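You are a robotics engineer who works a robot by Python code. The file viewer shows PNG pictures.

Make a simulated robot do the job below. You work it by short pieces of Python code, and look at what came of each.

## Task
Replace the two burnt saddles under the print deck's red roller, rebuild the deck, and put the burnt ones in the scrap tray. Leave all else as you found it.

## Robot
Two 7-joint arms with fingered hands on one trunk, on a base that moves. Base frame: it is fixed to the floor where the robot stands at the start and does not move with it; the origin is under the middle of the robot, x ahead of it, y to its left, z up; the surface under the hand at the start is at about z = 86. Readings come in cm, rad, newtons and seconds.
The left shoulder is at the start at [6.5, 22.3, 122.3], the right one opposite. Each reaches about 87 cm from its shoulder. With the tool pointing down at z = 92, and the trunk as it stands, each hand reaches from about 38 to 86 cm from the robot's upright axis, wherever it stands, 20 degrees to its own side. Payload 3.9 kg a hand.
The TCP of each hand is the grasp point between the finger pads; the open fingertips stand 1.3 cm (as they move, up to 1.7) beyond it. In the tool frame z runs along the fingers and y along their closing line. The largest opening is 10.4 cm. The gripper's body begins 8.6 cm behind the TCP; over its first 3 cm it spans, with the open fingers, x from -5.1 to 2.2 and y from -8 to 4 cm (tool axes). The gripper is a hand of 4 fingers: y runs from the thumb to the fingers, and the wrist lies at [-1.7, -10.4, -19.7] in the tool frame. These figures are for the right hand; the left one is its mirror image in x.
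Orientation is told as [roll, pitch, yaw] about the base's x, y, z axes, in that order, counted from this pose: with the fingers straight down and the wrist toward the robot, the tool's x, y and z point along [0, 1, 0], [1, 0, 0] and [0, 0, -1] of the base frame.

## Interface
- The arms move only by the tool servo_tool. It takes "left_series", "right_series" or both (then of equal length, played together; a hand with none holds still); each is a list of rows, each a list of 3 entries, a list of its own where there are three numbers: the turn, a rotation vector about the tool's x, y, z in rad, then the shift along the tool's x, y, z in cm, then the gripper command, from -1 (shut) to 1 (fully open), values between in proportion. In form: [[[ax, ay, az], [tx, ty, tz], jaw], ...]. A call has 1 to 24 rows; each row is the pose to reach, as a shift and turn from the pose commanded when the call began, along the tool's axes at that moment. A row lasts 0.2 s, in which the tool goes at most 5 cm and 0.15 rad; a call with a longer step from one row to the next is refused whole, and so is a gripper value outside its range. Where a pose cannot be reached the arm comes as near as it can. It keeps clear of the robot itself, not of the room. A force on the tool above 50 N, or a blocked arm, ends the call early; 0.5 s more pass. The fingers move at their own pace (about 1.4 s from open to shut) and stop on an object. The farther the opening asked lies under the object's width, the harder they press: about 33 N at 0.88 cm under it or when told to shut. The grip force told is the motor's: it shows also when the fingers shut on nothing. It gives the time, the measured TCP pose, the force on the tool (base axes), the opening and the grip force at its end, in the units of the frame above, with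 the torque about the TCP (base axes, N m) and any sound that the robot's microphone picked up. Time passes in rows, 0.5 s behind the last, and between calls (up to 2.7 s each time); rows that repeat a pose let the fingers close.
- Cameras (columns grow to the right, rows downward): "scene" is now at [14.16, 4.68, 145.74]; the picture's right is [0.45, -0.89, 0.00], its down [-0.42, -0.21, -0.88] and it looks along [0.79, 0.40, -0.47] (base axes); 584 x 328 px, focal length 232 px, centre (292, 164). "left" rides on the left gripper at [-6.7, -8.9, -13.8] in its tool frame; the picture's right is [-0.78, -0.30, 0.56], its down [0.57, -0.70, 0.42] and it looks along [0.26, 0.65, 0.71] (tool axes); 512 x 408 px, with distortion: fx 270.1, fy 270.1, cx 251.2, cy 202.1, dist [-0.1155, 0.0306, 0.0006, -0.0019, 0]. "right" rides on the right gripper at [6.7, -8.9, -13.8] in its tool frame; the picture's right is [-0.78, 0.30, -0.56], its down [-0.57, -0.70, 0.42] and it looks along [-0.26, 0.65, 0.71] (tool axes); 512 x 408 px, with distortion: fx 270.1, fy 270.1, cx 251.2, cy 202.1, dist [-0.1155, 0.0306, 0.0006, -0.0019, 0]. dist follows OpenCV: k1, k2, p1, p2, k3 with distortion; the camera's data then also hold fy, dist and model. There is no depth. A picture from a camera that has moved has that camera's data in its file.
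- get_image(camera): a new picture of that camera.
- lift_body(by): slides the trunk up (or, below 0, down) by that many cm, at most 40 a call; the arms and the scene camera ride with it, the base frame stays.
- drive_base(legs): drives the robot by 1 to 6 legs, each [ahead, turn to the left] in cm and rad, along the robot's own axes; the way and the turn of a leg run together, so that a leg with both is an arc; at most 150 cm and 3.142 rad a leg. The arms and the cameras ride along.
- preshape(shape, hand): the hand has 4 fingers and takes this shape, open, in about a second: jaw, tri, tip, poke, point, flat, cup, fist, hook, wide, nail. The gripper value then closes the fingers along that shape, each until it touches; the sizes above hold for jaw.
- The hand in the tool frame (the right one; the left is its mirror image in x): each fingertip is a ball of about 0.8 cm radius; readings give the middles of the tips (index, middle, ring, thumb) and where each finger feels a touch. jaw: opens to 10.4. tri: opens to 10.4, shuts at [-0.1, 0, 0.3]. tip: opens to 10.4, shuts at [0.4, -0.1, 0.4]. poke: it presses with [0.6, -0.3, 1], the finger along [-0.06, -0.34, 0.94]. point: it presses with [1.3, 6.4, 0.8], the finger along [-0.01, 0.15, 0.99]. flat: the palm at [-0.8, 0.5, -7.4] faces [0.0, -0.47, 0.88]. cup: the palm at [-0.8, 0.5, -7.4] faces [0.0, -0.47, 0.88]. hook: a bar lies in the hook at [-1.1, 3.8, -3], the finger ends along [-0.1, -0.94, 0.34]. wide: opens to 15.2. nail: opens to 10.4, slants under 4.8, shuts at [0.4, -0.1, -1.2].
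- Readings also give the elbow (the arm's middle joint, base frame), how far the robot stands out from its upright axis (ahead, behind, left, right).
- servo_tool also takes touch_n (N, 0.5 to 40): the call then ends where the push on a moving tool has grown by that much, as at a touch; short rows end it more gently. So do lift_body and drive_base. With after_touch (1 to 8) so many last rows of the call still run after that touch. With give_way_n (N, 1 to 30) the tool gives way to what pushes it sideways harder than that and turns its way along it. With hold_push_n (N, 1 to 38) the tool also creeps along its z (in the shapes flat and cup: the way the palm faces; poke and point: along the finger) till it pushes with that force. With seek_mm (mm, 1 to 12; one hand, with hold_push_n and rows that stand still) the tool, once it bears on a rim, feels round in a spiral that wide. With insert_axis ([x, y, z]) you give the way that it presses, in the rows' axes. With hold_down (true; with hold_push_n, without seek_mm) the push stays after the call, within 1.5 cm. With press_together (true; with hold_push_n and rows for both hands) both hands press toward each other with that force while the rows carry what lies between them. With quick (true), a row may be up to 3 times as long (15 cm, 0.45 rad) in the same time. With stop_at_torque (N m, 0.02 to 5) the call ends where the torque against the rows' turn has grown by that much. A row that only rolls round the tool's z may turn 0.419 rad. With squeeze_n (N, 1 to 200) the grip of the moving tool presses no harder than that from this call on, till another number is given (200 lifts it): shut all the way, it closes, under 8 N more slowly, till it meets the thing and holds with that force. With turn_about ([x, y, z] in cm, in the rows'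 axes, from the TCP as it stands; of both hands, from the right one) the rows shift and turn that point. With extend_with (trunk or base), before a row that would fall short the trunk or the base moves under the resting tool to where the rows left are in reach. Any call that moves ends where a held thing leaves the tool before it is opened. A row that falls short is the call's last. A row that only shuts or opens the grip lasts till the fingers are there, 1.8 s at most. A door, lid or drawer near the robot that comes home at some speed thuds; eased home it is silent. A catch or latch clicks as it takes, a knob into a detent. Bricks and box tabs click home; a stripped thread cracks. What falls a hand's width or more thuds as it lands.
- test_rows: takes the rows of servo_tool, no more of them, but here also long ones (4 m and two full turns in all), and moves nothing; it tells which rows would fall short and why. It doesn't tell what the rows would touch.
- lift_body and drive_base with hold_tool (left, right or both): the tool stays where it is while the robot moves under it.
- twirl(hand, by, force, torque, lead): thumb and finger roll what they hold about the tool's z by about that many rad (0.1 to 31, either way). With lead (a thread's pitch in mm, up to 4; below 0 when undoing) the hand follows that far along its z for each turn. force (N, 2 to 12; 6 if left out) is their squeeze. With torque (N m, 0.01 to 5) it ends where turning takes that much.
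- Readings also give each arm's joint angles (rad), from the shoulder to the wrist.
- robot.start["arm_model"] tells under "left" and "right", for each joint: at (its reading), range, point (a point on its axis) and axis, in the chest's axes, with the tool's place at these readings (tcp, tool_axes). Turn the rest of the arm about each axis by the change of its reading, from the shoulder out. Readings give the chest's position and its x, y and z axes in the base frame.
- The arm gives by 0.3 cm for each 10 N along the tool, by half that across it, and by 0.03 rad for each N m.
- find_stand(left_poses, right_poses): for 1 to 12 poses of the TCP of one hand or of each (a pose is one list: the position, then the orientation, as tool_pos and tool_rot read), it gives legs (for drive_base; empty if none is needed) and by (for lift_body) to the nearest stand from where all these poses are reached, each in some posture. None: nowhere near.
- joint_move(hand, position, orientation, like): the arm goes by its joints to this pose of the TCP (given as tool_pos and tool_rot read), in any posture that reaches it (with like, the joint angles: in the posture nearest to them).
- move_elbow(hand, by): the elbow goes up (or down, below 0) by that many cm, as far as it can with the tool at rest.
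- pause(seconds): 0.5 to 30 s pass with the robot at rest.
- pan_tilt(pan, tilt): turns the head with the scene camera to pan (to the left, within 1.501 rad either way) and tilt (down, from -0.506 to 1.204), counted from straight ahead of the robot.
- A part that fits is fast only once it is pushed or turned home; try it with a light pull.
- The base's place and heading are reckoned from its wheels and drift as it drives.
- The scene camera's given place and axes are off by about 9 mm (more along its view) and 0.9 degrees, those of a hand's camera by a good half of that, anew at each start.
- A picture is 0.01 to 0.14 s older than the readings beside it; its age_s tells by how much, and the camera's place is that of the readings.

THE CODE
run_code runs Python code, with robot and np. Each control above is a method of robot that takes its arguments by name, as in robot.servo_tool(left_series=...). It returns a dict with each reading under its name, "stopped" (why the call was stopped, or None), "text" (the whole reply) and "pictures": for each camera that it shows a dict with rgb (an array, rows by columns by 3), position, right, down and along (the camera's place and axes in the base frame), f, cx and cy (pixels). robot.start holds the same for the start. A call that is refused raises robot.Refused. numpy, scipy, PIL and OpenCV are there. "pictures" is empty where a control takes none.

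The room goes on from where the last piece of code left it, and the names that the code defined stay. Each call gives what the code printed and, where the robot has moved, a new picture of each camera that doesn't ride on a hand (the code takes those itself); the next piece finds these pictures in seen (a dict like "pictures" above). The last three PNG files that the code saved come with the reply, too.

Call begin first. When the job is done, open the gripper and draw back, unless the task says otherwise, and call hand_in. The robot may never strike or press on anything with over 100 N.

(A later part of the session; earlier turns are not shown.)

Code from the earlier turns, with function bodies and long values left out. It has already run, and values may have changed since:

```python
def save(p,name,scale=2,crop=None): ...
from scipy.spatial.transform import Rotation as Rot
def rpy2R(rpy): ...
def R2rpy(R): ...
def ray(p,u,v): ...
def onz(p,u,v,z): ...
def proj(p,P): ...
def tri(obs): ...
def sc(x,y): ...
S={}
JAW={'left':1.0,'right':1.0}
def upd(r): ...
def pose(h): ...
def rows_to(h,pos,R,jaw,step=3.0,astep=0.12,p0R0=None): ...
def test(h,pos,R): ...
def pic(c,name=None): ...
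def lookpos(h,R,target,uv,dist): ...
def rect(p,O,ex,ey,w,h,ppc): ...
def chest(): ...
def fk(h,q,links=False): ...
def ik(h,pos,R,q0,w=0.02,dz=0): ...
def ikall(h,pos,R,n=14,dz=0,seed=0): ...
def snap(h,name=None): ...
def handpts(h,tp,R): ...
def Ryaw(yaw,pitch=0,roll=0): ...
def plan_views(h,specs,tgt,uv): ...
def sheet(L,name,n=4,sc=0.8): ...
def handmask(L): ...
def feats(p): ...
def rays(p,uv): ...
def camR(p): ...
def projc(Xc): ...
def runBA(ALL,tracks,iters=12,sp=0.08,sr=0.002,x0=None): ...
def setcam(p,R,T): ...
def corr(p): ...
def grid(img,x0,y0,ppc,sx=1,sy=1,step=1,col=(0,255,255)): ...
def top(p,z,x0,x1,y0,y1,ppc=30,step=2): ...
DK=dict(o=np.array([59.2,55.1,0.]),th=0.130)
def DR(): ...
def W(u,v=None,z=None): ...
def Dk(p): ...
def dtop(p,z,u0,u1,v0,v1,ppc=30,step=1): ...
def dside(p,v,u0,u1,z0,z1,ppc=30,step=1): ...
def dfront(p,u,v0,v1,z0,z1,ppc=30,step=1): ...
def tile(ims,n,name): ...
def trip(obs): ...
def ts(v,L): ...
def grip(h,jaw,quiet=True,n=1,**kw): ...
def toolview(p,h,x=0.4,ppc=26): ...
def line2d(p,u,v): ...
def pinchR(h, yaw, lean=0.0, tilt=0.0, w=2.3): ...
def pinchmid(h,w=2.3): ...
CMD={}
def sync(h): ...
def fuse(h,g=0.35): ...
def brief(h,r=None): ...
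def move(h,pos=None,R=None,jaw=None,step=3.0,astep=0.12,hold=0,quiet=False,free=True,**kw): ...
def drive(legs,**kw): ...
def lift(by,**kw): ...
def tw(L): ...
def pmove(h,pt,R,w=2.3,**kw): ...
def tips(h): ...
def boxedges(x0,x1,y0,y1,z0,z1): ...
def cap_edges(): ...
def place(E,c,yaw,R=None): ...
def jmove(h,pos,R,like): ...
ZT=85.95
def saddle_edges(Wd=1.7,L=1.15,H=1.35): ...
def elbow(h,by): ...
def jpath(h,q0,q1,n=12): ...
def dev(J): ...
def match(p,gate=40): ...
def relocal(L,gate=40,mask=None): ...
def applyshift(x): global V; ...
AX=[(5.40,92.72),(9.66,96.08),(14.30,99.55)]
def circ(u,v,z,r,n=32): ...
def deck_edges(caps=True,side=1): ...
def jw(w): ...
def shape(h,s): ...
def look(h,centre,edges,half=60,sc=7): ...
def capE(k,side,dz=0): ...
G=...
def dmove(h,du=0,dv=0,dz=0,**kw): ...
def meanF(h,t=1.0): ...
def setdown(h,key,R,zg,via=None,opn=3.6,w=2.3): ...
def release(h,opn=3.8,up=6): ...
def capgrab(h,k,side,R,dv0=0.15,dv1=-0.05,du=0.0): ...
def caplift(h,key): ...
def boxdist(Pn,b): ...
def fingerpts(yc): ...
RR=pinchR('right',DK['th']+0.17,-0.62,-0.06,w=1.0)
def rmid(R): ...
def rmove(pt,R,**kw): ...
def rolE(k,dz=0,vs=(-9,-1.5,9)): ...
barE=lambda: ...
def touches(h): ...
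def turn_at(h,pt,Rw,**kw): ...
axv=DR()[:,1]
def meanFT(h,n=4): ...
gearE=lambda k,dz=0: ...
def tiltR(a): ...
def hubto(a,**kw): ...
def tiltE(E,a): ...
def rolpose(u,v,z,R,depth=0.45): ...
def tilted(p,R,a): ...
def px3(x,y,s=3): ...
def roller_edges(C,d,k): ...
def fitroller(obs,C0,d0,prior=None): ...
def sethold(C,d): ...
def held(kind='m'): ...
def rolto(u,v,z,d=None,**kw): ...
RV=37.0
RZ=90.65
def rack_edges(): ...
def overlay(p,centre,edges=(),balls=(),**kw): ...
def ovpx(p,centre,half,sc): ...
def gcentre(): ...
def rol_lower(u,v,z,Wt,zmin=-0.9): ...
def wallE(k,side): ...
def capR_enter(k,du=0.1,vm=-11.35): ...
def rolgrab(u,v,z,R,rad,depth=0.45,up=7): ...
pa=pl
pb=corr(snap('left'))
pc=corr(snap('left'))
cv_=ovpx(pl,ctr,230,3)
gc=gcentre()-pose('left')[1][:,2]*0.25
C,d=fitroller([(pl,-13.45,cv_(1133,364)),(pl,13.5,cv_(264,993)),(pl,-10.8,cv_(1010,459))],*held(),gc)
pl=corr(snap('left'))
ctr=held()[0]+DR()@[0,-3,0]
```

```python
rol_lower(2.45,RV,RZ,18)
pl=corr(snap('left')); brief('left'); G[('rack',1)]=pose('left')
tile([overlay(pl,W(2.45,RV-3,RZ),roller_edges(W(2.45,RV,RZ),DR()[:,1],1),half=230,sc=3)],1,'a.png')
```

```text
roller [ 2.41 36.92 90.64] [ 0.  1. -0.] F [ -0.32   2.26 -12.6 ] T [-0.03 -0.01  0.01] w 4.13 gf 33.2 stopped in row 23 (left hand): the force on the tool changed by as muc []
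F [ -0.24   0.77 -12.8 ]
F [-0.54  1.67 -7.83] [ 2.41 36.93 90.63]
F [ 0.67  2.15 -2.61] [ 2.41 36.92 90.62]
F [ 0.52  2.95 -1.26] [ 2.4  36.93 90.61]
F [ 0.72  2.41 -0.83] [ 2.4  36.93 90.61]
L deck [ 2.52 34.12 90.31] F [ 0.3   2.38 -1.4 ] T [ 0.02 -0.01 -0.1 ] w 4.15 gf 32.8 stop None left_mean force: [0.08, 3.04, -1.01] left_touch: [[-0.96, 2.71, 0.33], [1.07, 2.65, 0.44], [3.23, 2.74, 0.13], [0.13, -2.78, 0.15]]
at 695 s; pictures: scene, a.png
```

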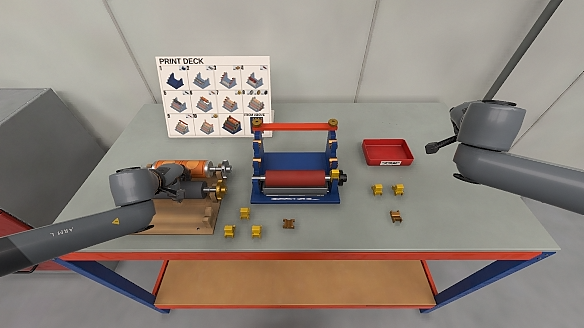

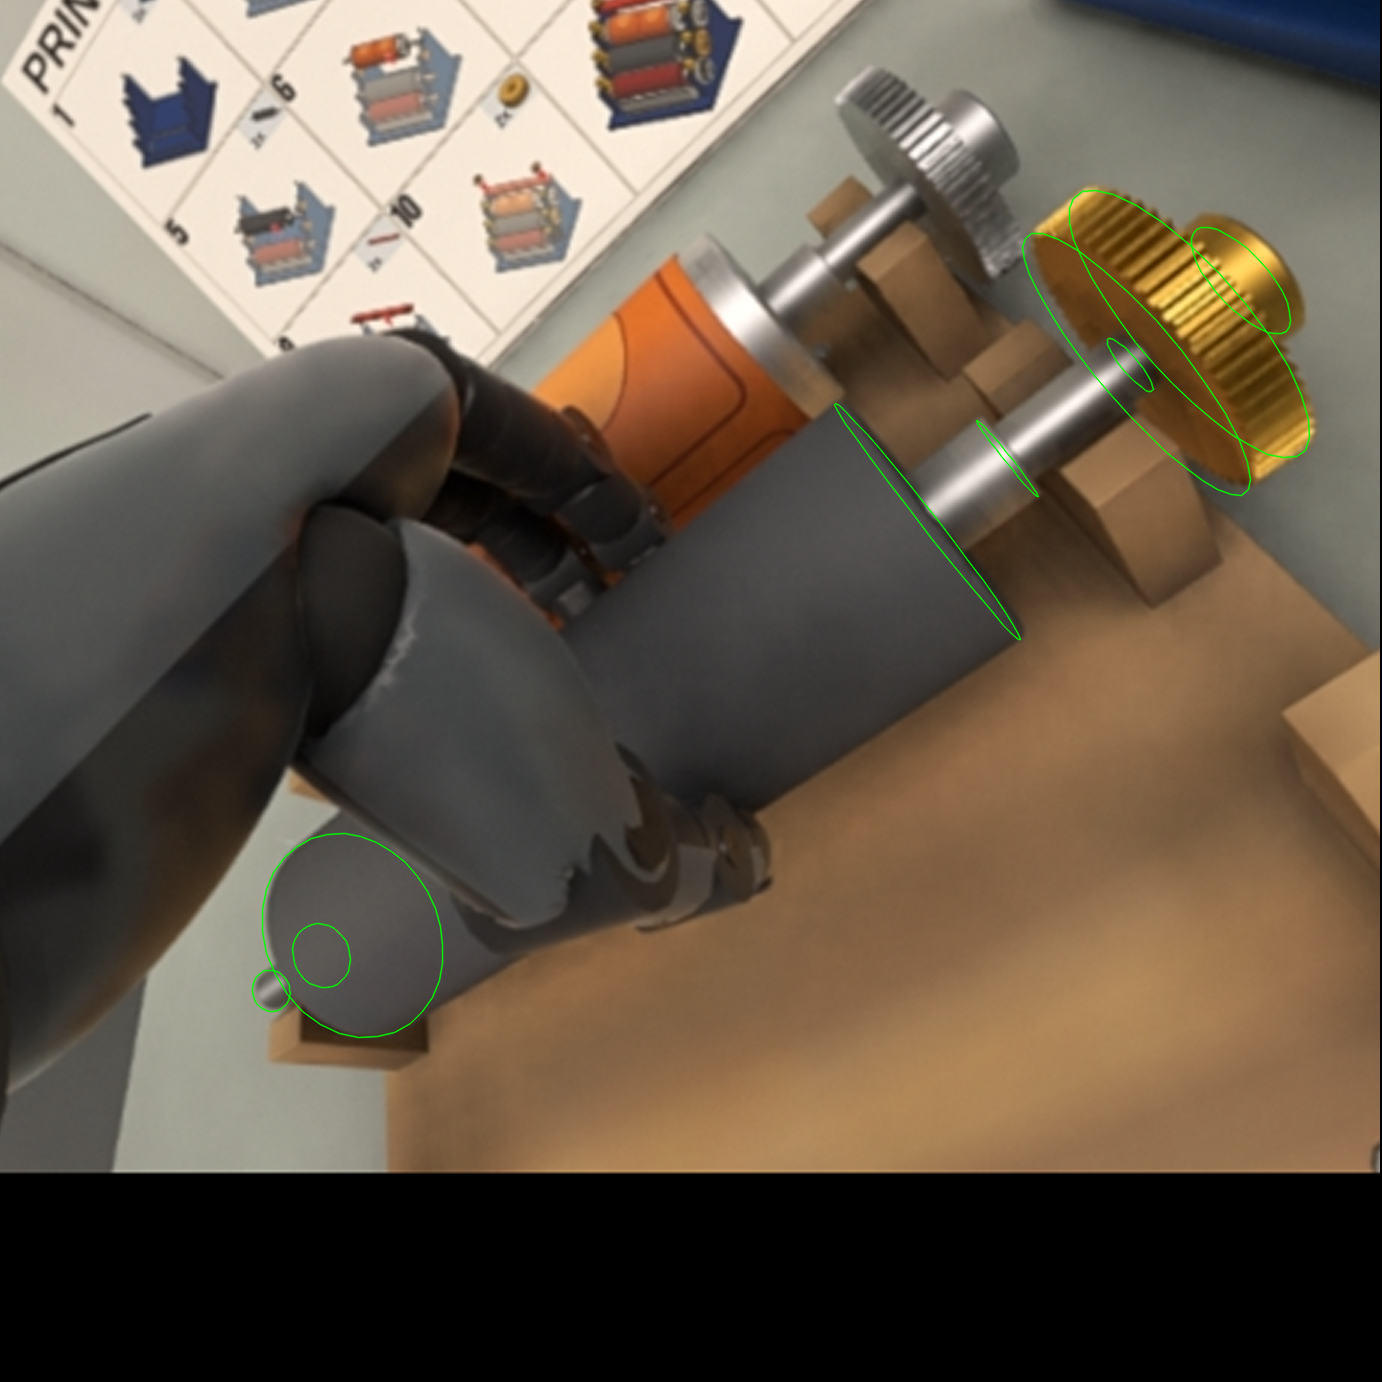

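```python
def letgo_roller(w=6.3,up=7):
    grip('left',jw(w),n=3); dmove('left',dz=0.6,step=0.3,free=False,quiet=True,hold=1); sync('left')
    r=dmove('left',dz=up,step=0.8,touch_n=4); 
    return r
r=letgo_roller()
if not r['stopped']:
    dmove('left',dz=10,step=3,quiet=True)
    u,z=AX[0]
    pmove('right',W(6,-18,108),RR,w=1.0,step=3,jaw=jw(1.6),quiet=True)
    pmove('right',W(u+0.05,-11.0,z+9),RR,w=1.0,step=2,quiet=True)
    pmove('right',W(u+0.05,-10.8,z+6.5),RR,w=1.0,step=1,hold=1,quiet=True)
    capR_enter(0,du=0.0,vm=-11.45)
    tile([look('right',W(u,-12,z+3),capE(0,-1)+wallE(0,-1),half=70,sc=7)],1,'a.png')
```

```text
L deck [ 2.73 34.19 97.21] F [0.14 0.29 0.3 ] T [ 0.    0.   -0.03] w 6.25 gf 0.1 stop None
R deck [  5.24 -10.52  95.58] F [ 0.3   0.77 -0.1 ] T [-0.02  0.   -0.01] w 1.49 gf 0.0 stop None
[[  6.8  -10.35  95.74]
 [  3.49 -10.73  95.46]] None
R deck [  5.45 -11.19  95.56] F [-0.27  1.85  0.1 ] T [0.01 0.02 0.05] w 1.62 gf 0.1 stop stopped in row 10 (right hand): the force on the tool changed by as much as was asked; the commanded pose now lies on the row's line, as far along as the tool got stopped in row 10 (right hand): the force on the tool changed by as much as was asked; the commanded pose now lies on the row's line, as far along as the tool got right_touch: [[0.56, 1.72, 0.43], -, -, -]
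[[  7.01 -11.02  95.72]
 [  3.7  -11.4   95.44]] [[7.15, -11.29, 95.82], None, None, None]
at 714 s; pictures: scene, a.png
```

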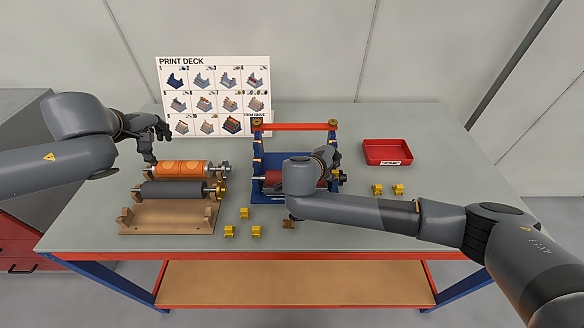

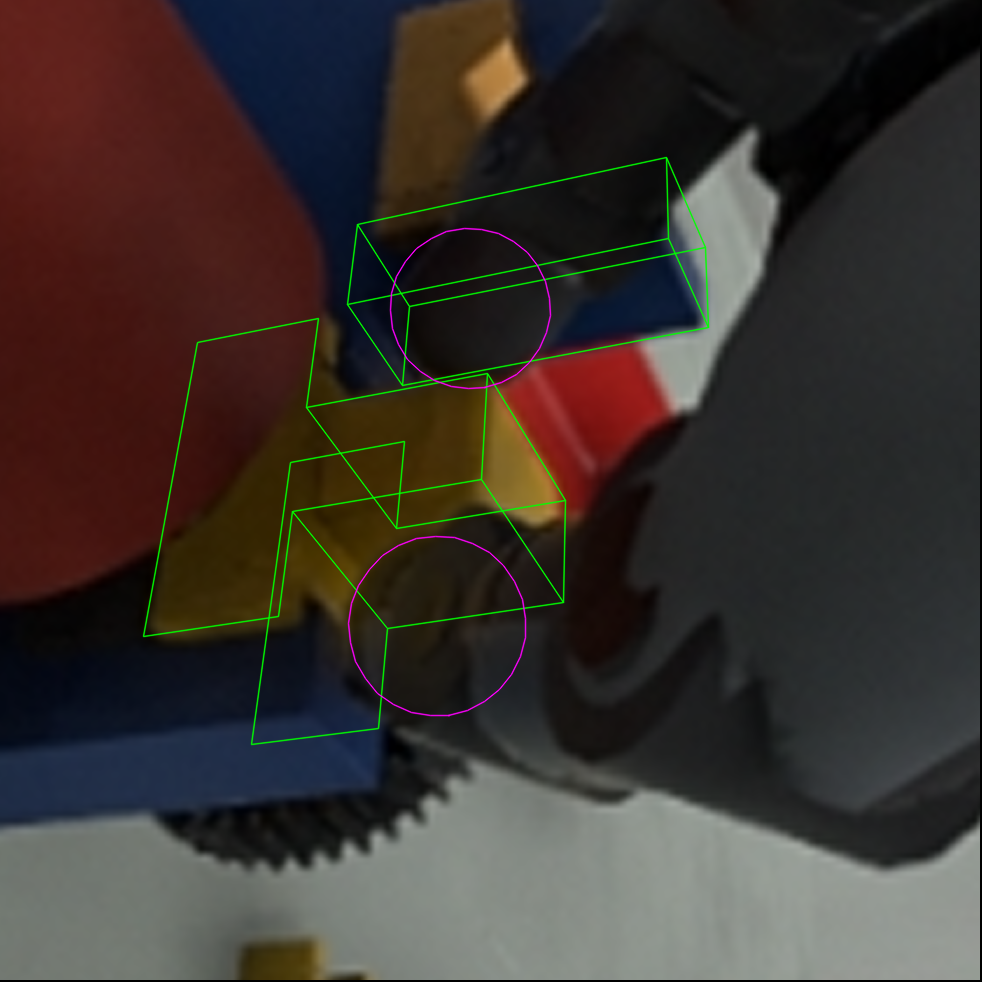

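```python
r=upd(robot.pause(seconds=0.5)); print(r['t']); brief('right'); brief('left'); print(Dk(tips('right'))[[0,3]],touches('right')); print(Dk(CMD['right'][0]),Dk(pose('right')[0]),JAW,list(G.keys()))
```

```text
714.1
R deck [  5.45 -11.2   95.55] F [-0.85  2.02 -0.8 ] T [-0.01  0.02  0.04] w 1.7 gf 0.0 stop None right_mean force: [-1.27, 1.58, -1.01] right_touch: [[0.56, 1.9, 0.27], -, -, -]
L deck [  2.81  34.11 107.41] F [-0.31 -0.06 -0.3 ] T [-0.03  0.02  0.02] w 6.25 gf 0.0 stop None left_mean force: [0.38, -0.31, 0.08]
[[  7.   -11.03  95.71]
 [  3.7  -11.41  95.43]] [[7.3, -11.22, 95.98], None, None, None]
[  5.31 -11.37  96.07] [  5.31 -11.38  96.06] {'left': 0.21153846153846145, 'right': -0.6923076923076923} [('cap', 2, 1), ('park', 'cap', 2, 1), ('cap', 1, 1), ('park', 'cap', 1, 1), ('cap', 0, 1), ('park', 'cap', 0, 1), ('cap', 2, -1), ('park', 'cap', 2, -1), ('rol', 2), 'hub0', 'hub1', ('rack', 2), ('cap', 1, -1), ('park', 'cap', 1, -1), ('rol', 1), ('rack', 1)]
at 714 s; pictures: scene
```

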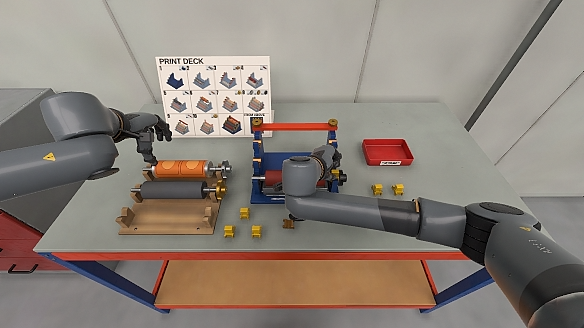

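```python
u,z=AX[0]
dmove('right',du=-0.06,dv=-0.2,dz=-0.08,step=0.1,free=False,jaw=jw(1.2),hold=3,quiet=True)
grip('right',-1,squeeze_n=10,n=5); brief('right'); print(Dk(tips('right'))[[0,3]],touches('right'))
ims=[look('right',W(u,-12,z+2.5),capE(0,-1))]
G[('cap',0,-1)]=(CMD['right'][0].copy(),CMD['right'][1].copy())
r=dmove('right',dz=1.0,step=0.2,touch_n=8,hold=3,free=False); print(touches('right'))
ims.append(look('right',W(u,-12,z+3.5),capE(0,-1,1.0)))
tile(ims,2,'a.png')
```

```text
R deck [  5.27 -11.38  95.53] F [ 1.21  2.37 -0.2 ] T [-0.03 -0.01  0.  ] w 1.36 gf 9.9 stop None right_mean force: [1.24, 2.62, 0.39] right_touch: [[0.72, 0.87, 0.32], -, -, [0.12, -0.6, 0.32]]
[[  6.64 -11.26  95.64]
 [  4.01 -11.59  95.57]] [[6.16, -11.22, 95.6], None, None, [4.62, -11.58, 95.58]]
R deck [  5.39 -11.4   96.59] F [ 0.46  0.45 -0.4 ] T [ 0.03 -0.01 -0.01] w 1.24 gf 4.9 stop None right_mean force: [0.21, 1.27, -0.57] right_touch: [[0.76, 0.8, 0.31], -, -, [0.13, -0.65, 0.34]]
[[6.23, -11.2, 96.63], None, None, [4.7, -11.61, 96.6]]
at 720 s; pictures: scene, a.png
```

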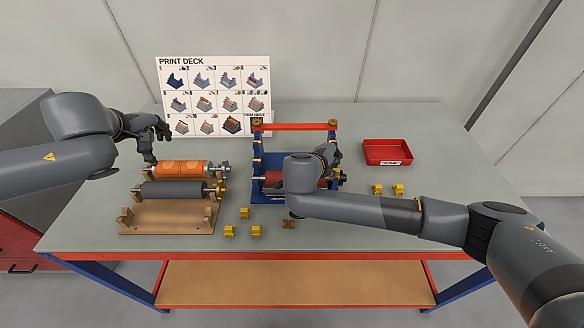

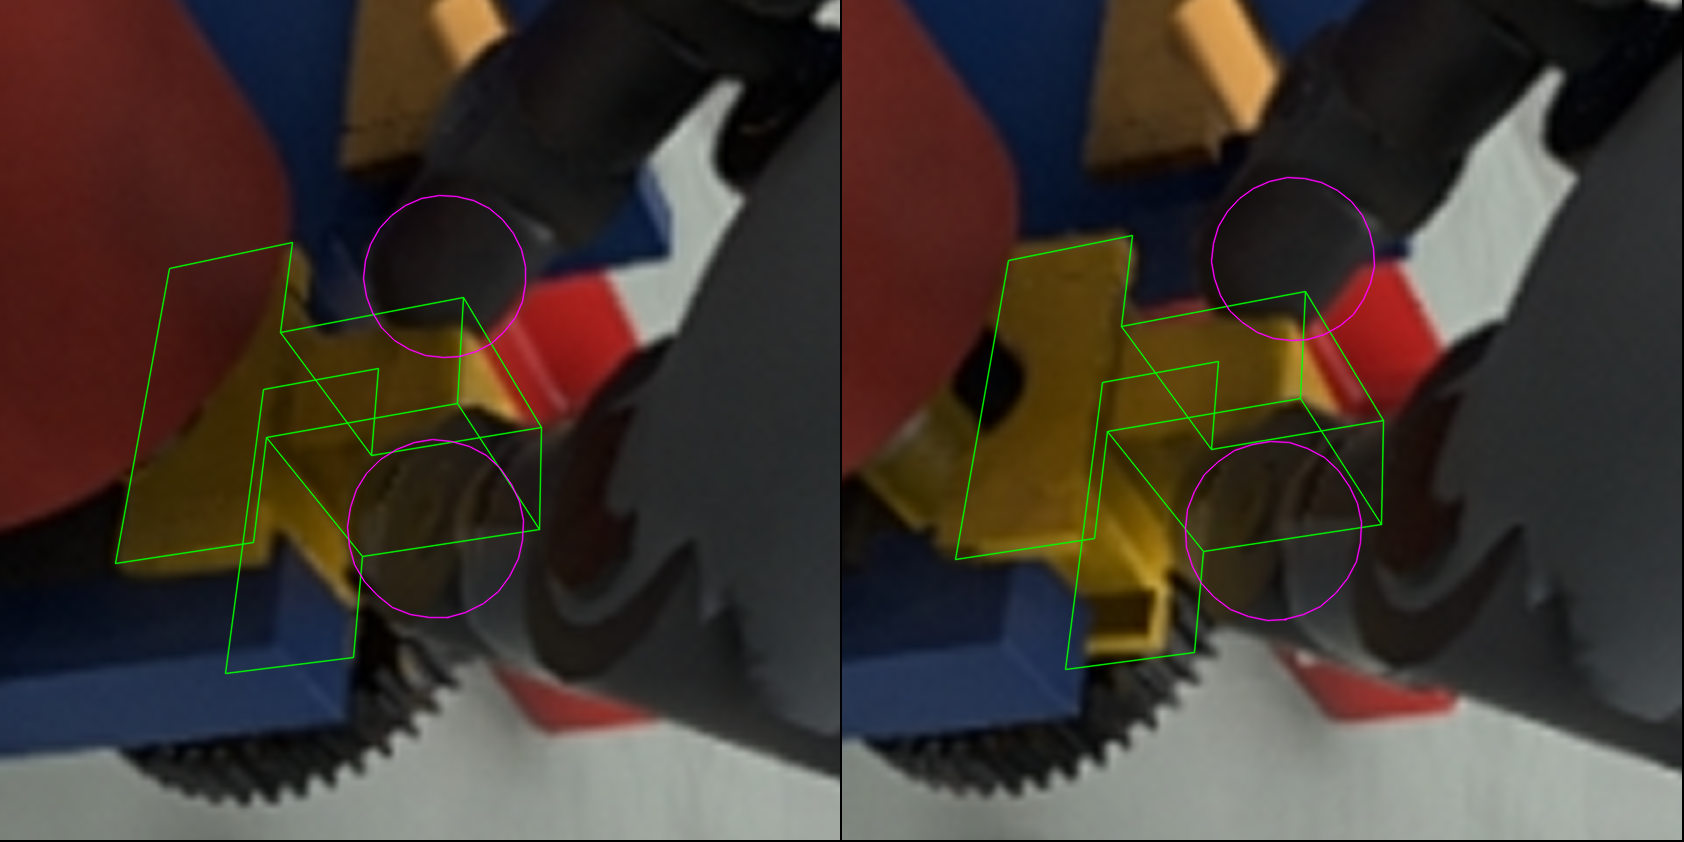

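```python
r=dmove('right',dz=2.0,step=0.3,touch_n=5,hold=3)
ims=[look('right',W(u,-12,z+5.5),capE(0,-1,3.0))]
if not r['stopped']:
    dmove('right',du=-1,dz=2.5,step=1,quiet=True)
    print(test('right',W(-6,-19,90),RR)[:160])
    r=setdown('right',('cap',0,-1),RR,2.8,via=[(-3,-18,101)],w=1.0)
    ims.append(look('right',W(-6,-19.6,ZT+2),place(cap_edges(),W(-6,-19.6,ZT),DK['th']))); print(S['right_joint angles'])
tile(ims,2,'a.png')
```

```text
R deck [  5.41 -11.28  98.41] F [ 0.15 -0.42  0.  ] T [-0.   -0.02 -0.02] w 1.23 gf 5.0 stop None right_mean force: [0.24, 0.09, -0.18] right_touch: [[0.53, 0.66, 0.23], -, -, [0.12, -0.57, 0.37]]
every row is in reach
right fingertips at the last pose, as now bent (base frame): [[57.2, 35.6, 89.5], [54.2, 37.1, 95.0], [53.7, 35.9, 96.5], [54.6, 34.8, 89.
R deck [ -5.97 -19.01  88.83] F [ 0.47 -0.26  1.8 ] T [-0.02  0.01 -0.03] w 1.17 gf 5.3 stop stopped in row 9 (right hand): the force on the tool changed by as much as was asked; the commanded pose now lies on the row's line, as far along as the tool got stopped in row 9 (right hand): the force on the tool changed by as much as was asked; the commanded pose now lies on the row's line, as far along as the tool got right_touch: [[0.61, 0.68, 0.34], -, -, [0.11, -0.63, 0.31]]
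[0.503, 0.871, -1.384, 2.037, -0.271, -1.761, 1.386]
at 731 s; pictures: scene, a.png
```

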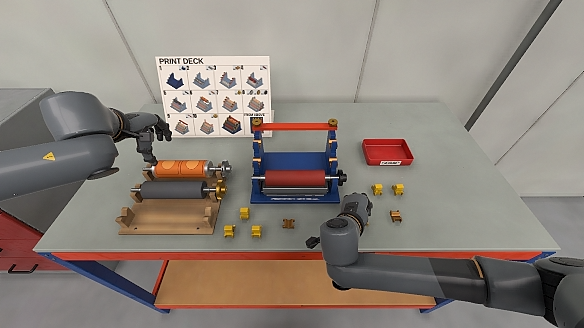

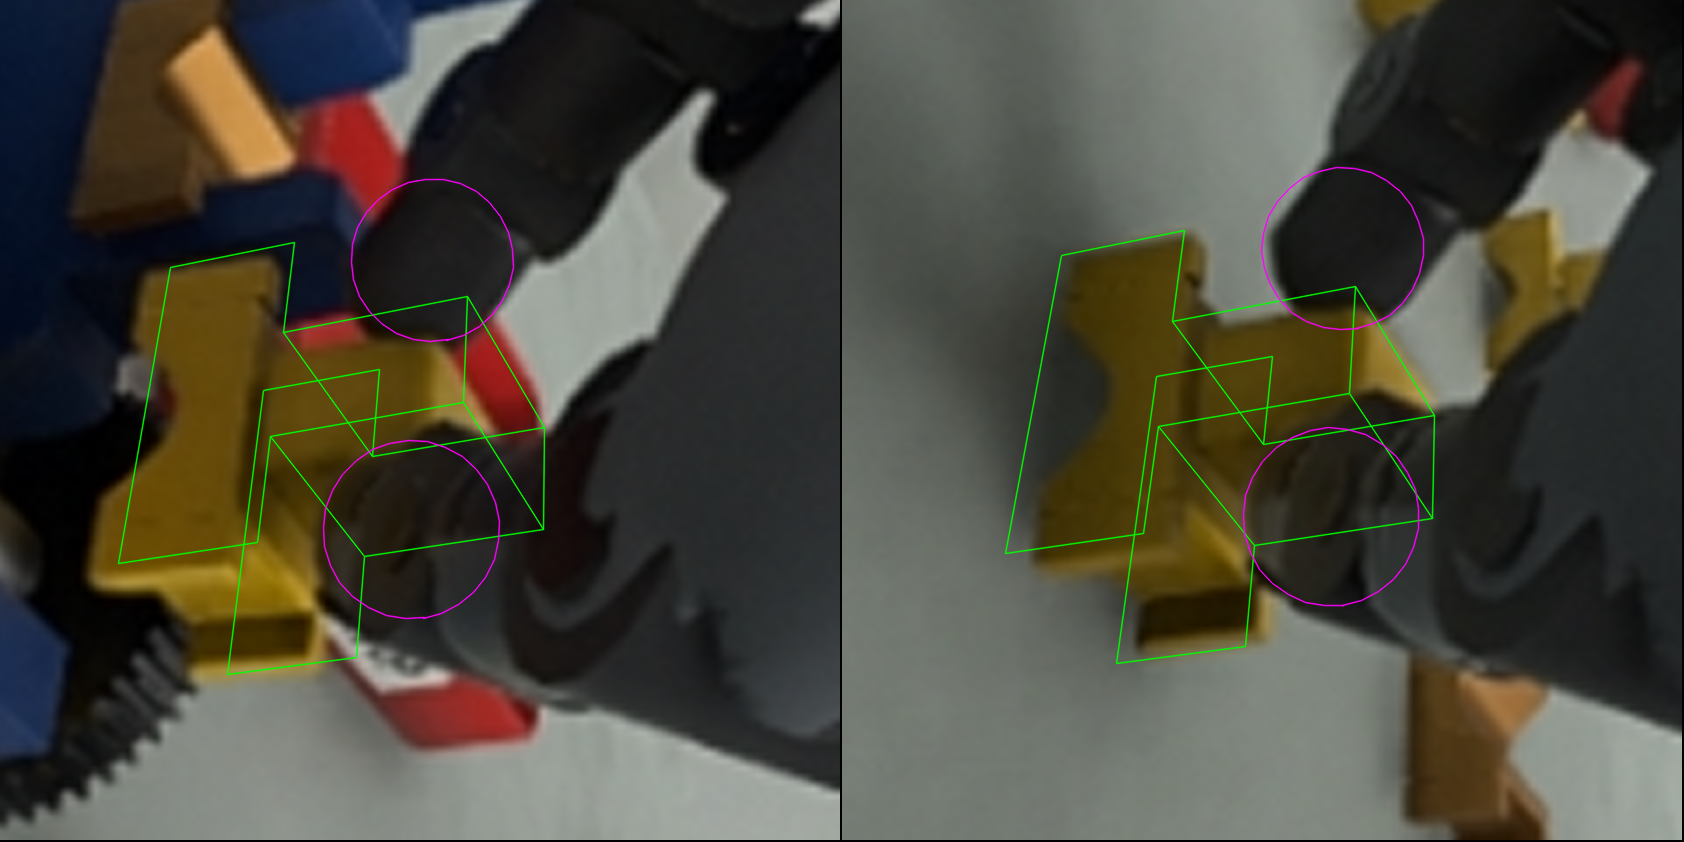

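```python
release('right',opn=2.6)
pmove('right',W(0,-26,106),RR,step=3,w=1.0,quiet=True)
move('right',W(8,-22,104),Ryaw(1.25),step=3,quiet=True); Pn=[corr(snap('right'))]
move('right',W(2,-16,108),Ryaw(0.7,0.25),step=3,quiet=True); Pn.append(corr(snap('right')))
move('right',W(6,-34,110),Ryaw(1.0),step=3,quiet=True)
move('left',W(7,20,107),Ryaw(-0.9),step=3,quiet=True); Pn.append(corr(snap('left')))
move('left',W(2,14,109),Ryaw(-0.4,0.25),step=3,quiet=True); Pn.append(corr(snap('left')))
for p in Pn: print(Dk(p['position']))
tile([dtop(p,91.0,-1,12,-14,14,28,1) for p in Pn],2,'a.png'); sheet(Pn,'b.png',2,1.6)
```

```text
[ -2.12 -27.85 117.46]
[ -6.73 -13.69 123.46]
[ -2.82  24.39 120.67]
[ -5.47  11.42 124.69]
at 748 s; pictures: scene, a.png, b.png
```

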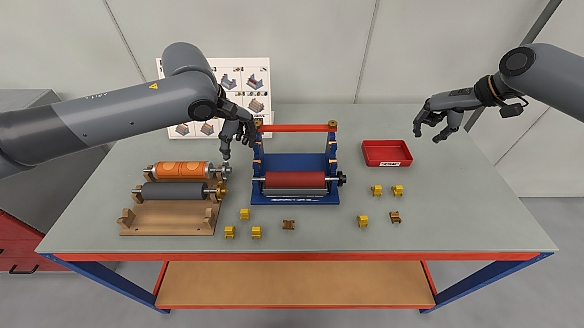

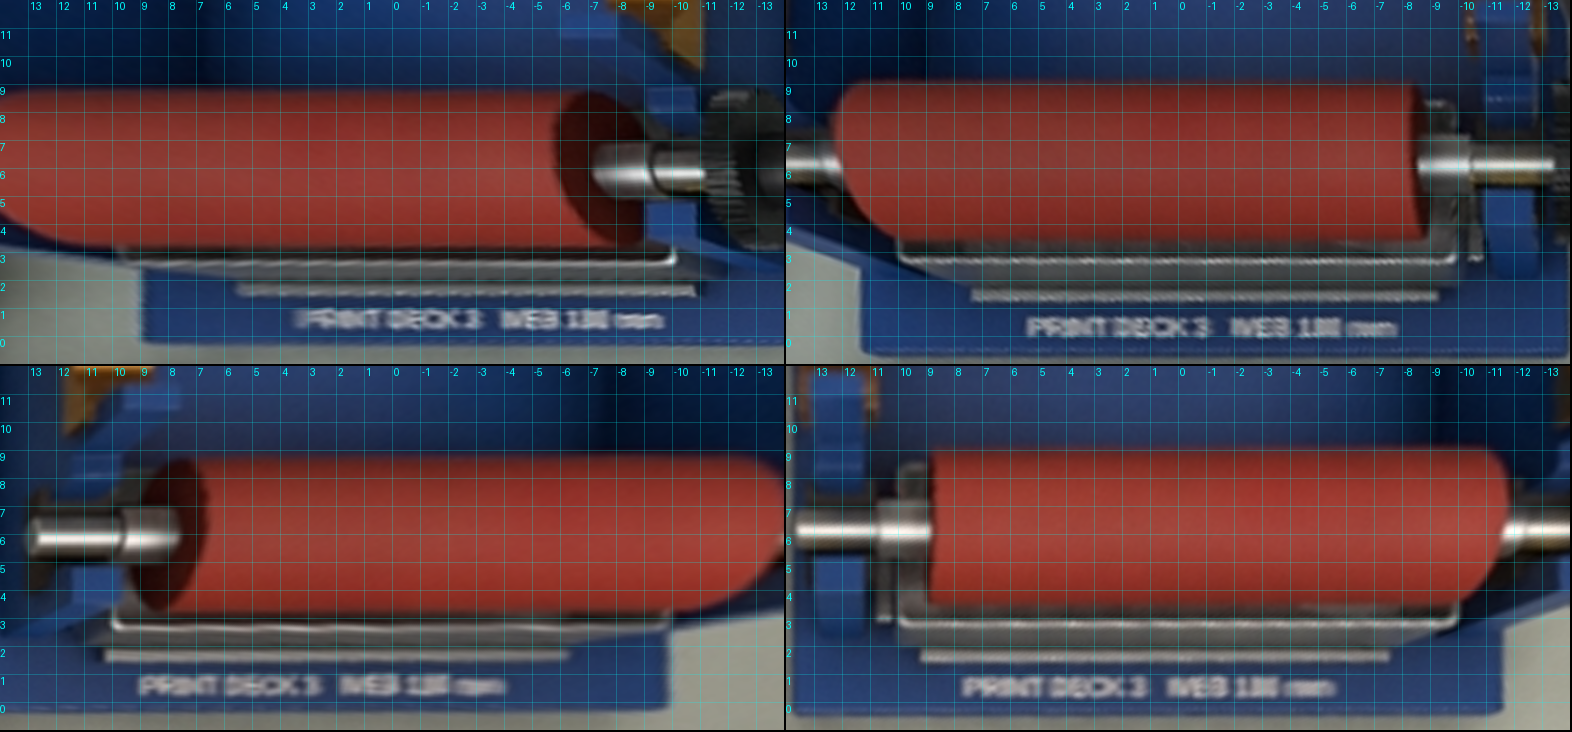

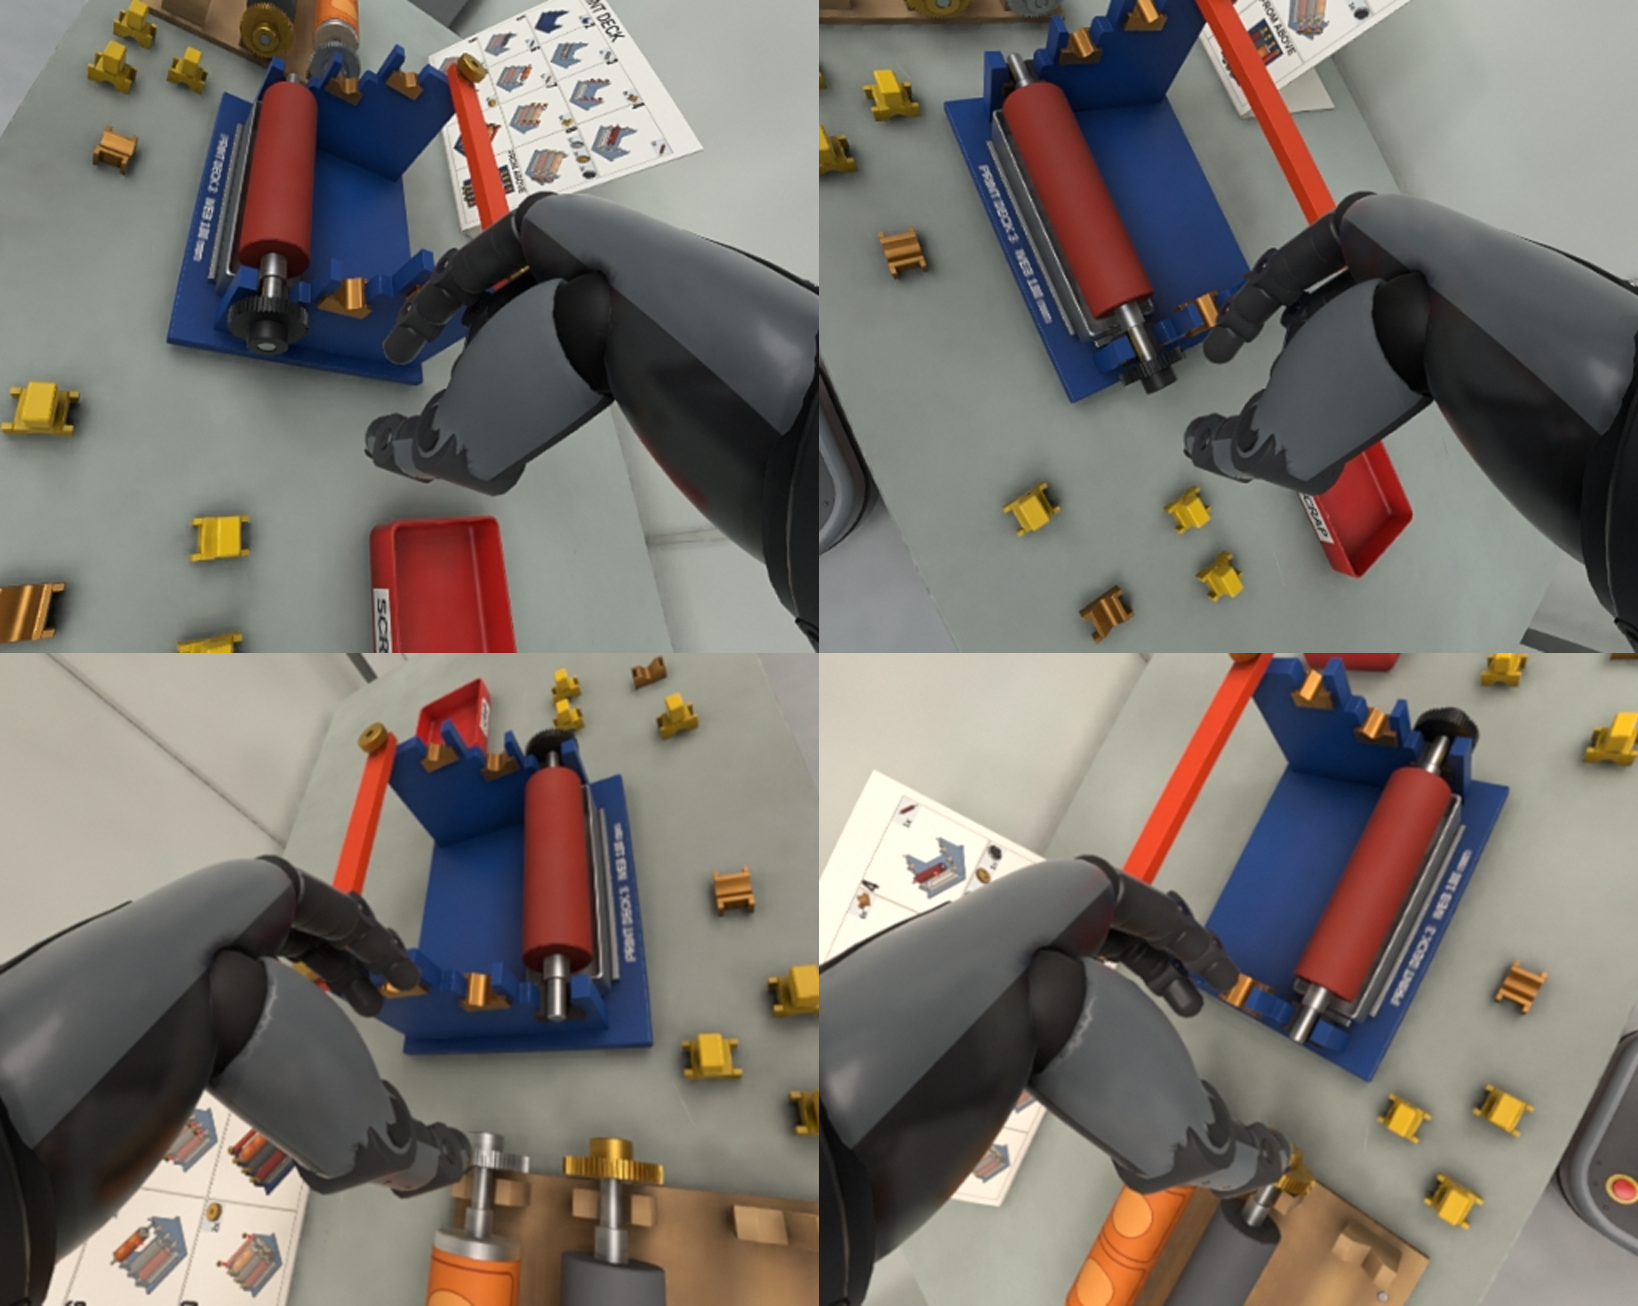

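```python
RRd=Ryaw(DK['th'],0.0)
move('left',W(5,0,108),RRd,step=3,quiet=True)
r=rolgrab(AX[0][0],-2.0,AX[0][1],RRd,2.5,depth=0.6)
if not r['stopped']:
    grip('left',-1,squeeze_n=200,n=6); brief('left'); print(Dk(tips('left')),touches('left'))
    G[('rol',0)]=(CMD['left'][0].copy(),CMD['left'][1].copy())
    r=dmove('left',dz=1.1,step=0.15,touch_n=30,free=False,hold=2); Fm,Tm=meanFT('left',8); print(Fm,Tm,'com offset',Tm[0]/Fm[2],touches('left')); brief('left')
pl=corr(snap('left')); tile([overlay(pl,W(5.4,-4,93.5),roller_edges(W(AX[0][0],0,AX[0][1]+0.85),DR()[:,1],0),half=230,sc=3)],1,'a.png')
```

```text
L deck [ 5.39 -2.44 92.15] F [-0.42 -0.15 -0.3 ] T [ 0.02 -0.01 -0.04] w 5.63 gf 0.1 stop None
[[ 8.93 -2.98 92.09]
 [ 9.08 -0.91 92.1 ]
 [ 9.1   1.28 92.33]
 [ 1.7  -2.05 92.23]] None
L deck [ 5.38 -2.47 92.1 ] F [ 0.01 -0.71 -0.4 ] T [-0.03  0.02 -0.02] w 3.86 gf 32.7 stop None left_mean force: [0.87, -0.2, -0.2] left_touch: [[-0.87, 2.52, 0.41], [1.07, 2.46, 0.33], [3.23, 2.52, -0.12], [-0.07, -2.4, 0.25]]
[[ 8.32 -2.89 91.99]
 [ 8.47 -0.81 92.06]
 [ 8.54  1.23 92.5 ]
 [ 2.41 -2.02 92.13]] [[7.9, -2.89, 92.02], [7.84, -0.95, 92.11], [7.9, 1.21, 92.57], [2.98, -2.1, 92.2]]
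L deck [ 5.32 -2.43 93.14] F [  0.1   -0.01 -10.1 ] T [-0.14  0.02  0.  ] w 3.75 gf 33.3 stop None left_mean force: [-0.01, 0.03, -9.74] left_touch: [[-0.96, 2.52, 0.38], [1.1, 2.47, 0.34], [3.14, 2.63, -0.02], [0.05, -2.41, 0.21]]
[ 0.07 -0.07 -9.62] [-13.6   0.7  -1.1] com offset 1.4137214137214138 [[7.84, -3.01, 93.09], [7.82, -0.9, 93.16], [7.92, 1.09, 93.53], [2.94, -2.15, 93.27]]
L deck [ 5.34 -2.49 93.16] F [ 0.07 -0.21 -8.7 ] T [-0.12  0.02 -0.03] w 3.75 gf 33.4 stop None left_mean force: [0.38, 0.07, -9.67] left_touch: [[-0.98, 2.5, 0.41], [1.13, 2.48, 0.34], [3.12, 2.58, -0.03], [-0.11, -2.4, 0.23]]
at 765 s; pictures: scene, a.png
```

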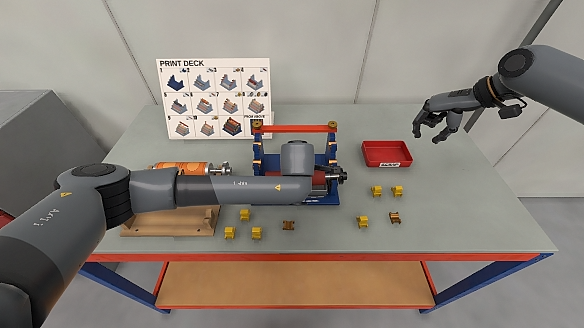

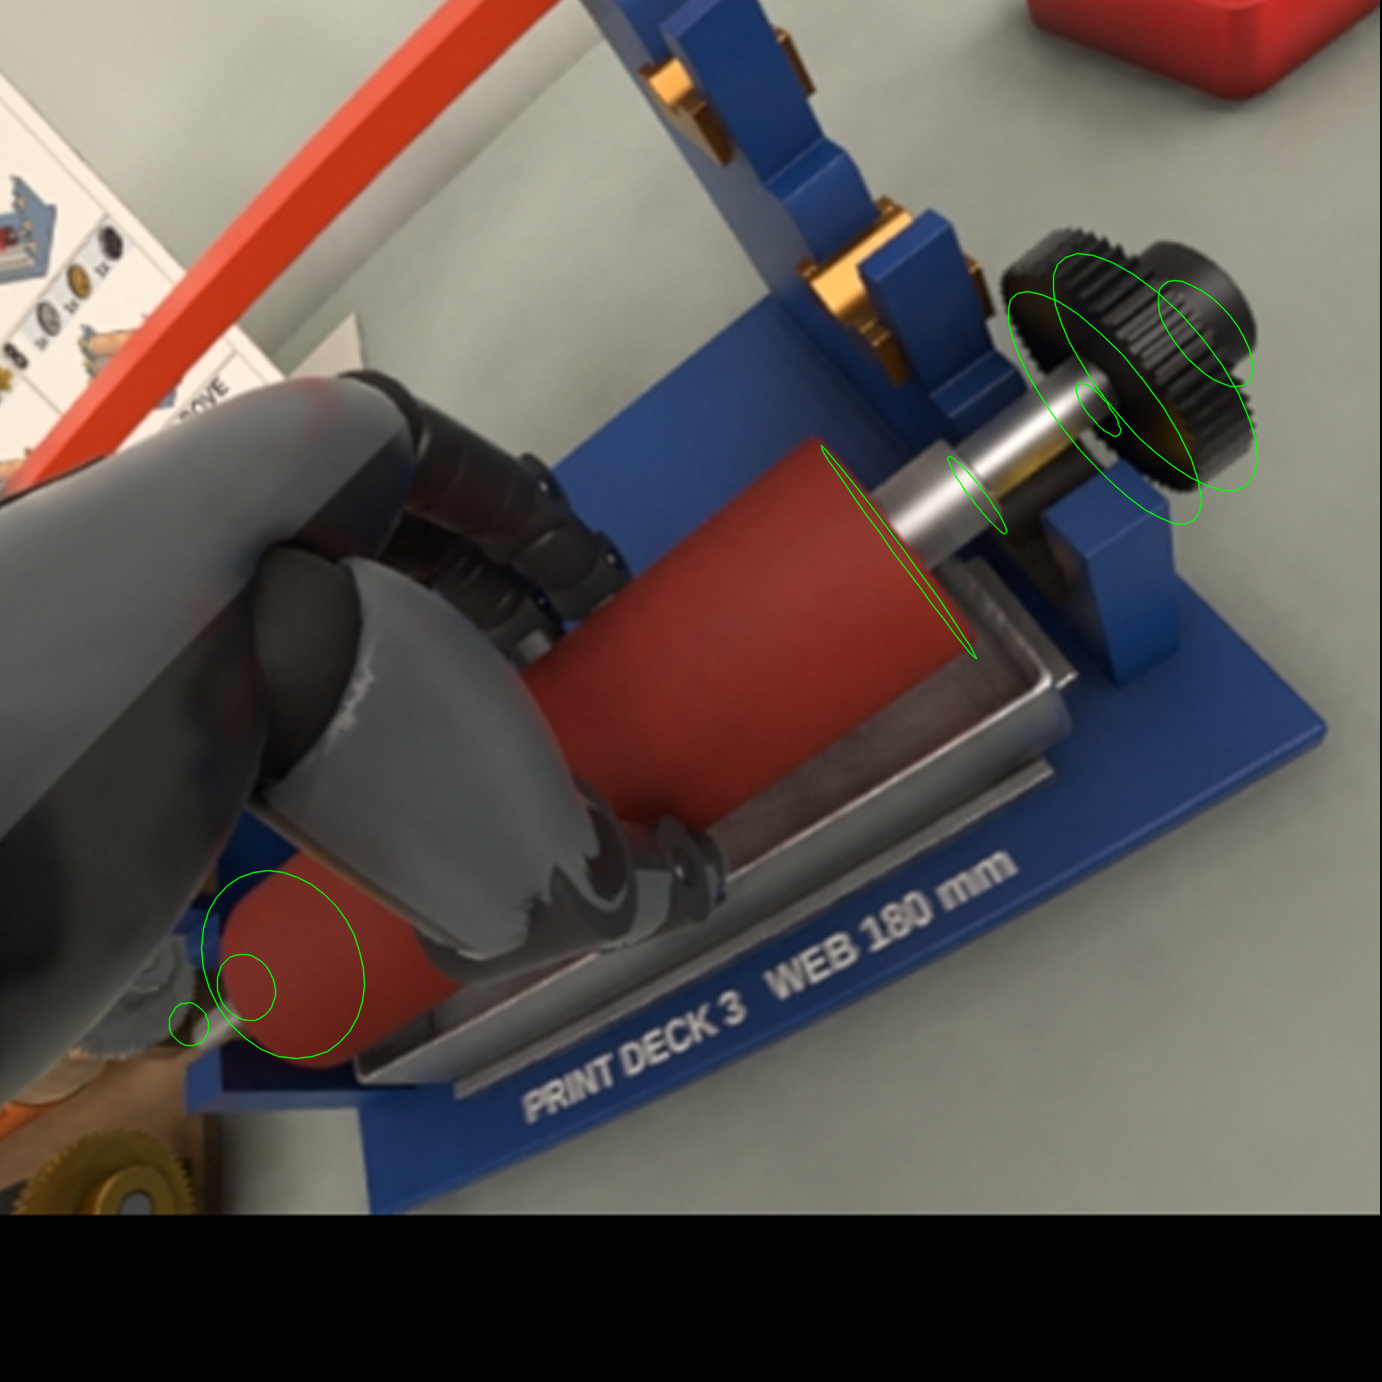

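```python
import inspect
print(Dk(CMD['left'][0]),Dk(G[('rol',0)][0]),Dk(pose('left')[0]))
r=move('left',G[('rol',0)][0],G[('rol',0)][1],step=0.12,free=False,hold=2,touch_n=14)
print(meanFT('left'))
pl=corr(snap('left')); save(pl,'l.png',2)
```

```text
[ 5.4  -2.   93.58] [ 5.4  -2.   92.48] [ 5.34 -2.04 93.49]
L deck [ 5.42 -2.44 92.24] F [-0.84 -0.3  -9.1 ] T [ 0.05  0.01 -0.03] w 3.74 gf 32.9 stop None left_mean force: [0.85, 0.05, -8.62] left_touch: [[-0.86, 2.46, 0.34], [1.09, 2.52, 0.4], [3.18, 2.55, 0.02], [-0.04, -2.39, 0.21]]
(array([ 0.42, -0.12, -8.34]), array([ 1.6,  1.1, -6.8]))
at 771 s; pictures: scene, l.png
```

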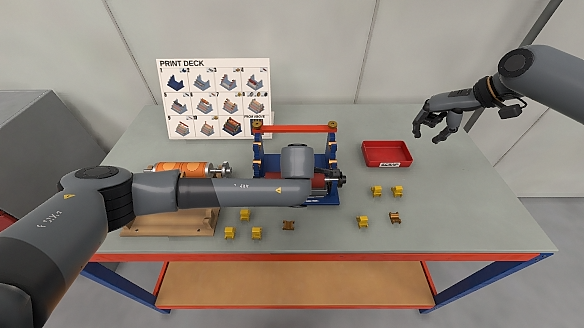

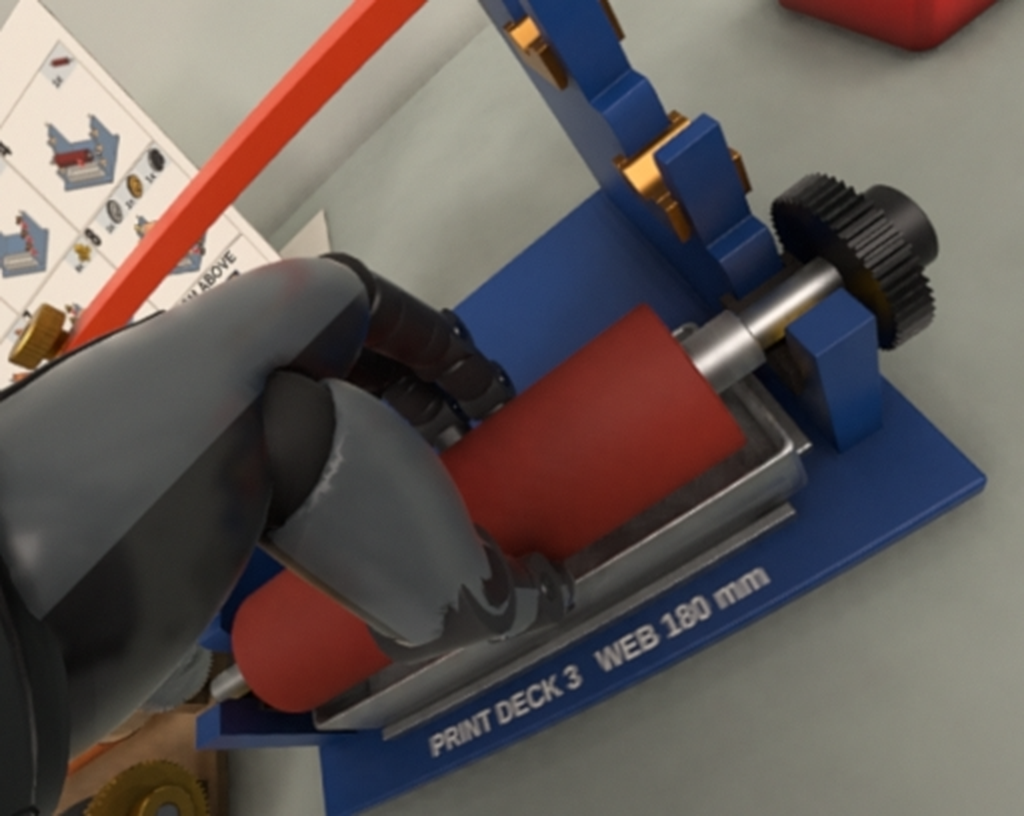

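```python
for i in range(6):
    dmove('left',dz=-0.15,step=0.08,free=False,quiet=True)
    F,T=meanFT('left',2); print(Dk(pose('left')[0]),F,T)
    if F[2]>-1.2: break
pl=corr(snap('left')); save(pl,'l.png',2)
```

```text
[ 5.34 -2.04 92.41] [ 0.79  0.25 -5.62] [ 2.1  0.7 -6. ]
[ 5.33 -2.03 92.39] [ 1.45  0.55 -2.15] [  2.9   2.7 -14.5]
[ 5.33 -2.05 92.37] [1.84 2.08 2.12] [  4.7   0.9 -13. ]
at 777 s; pictures: scene, l.png
```

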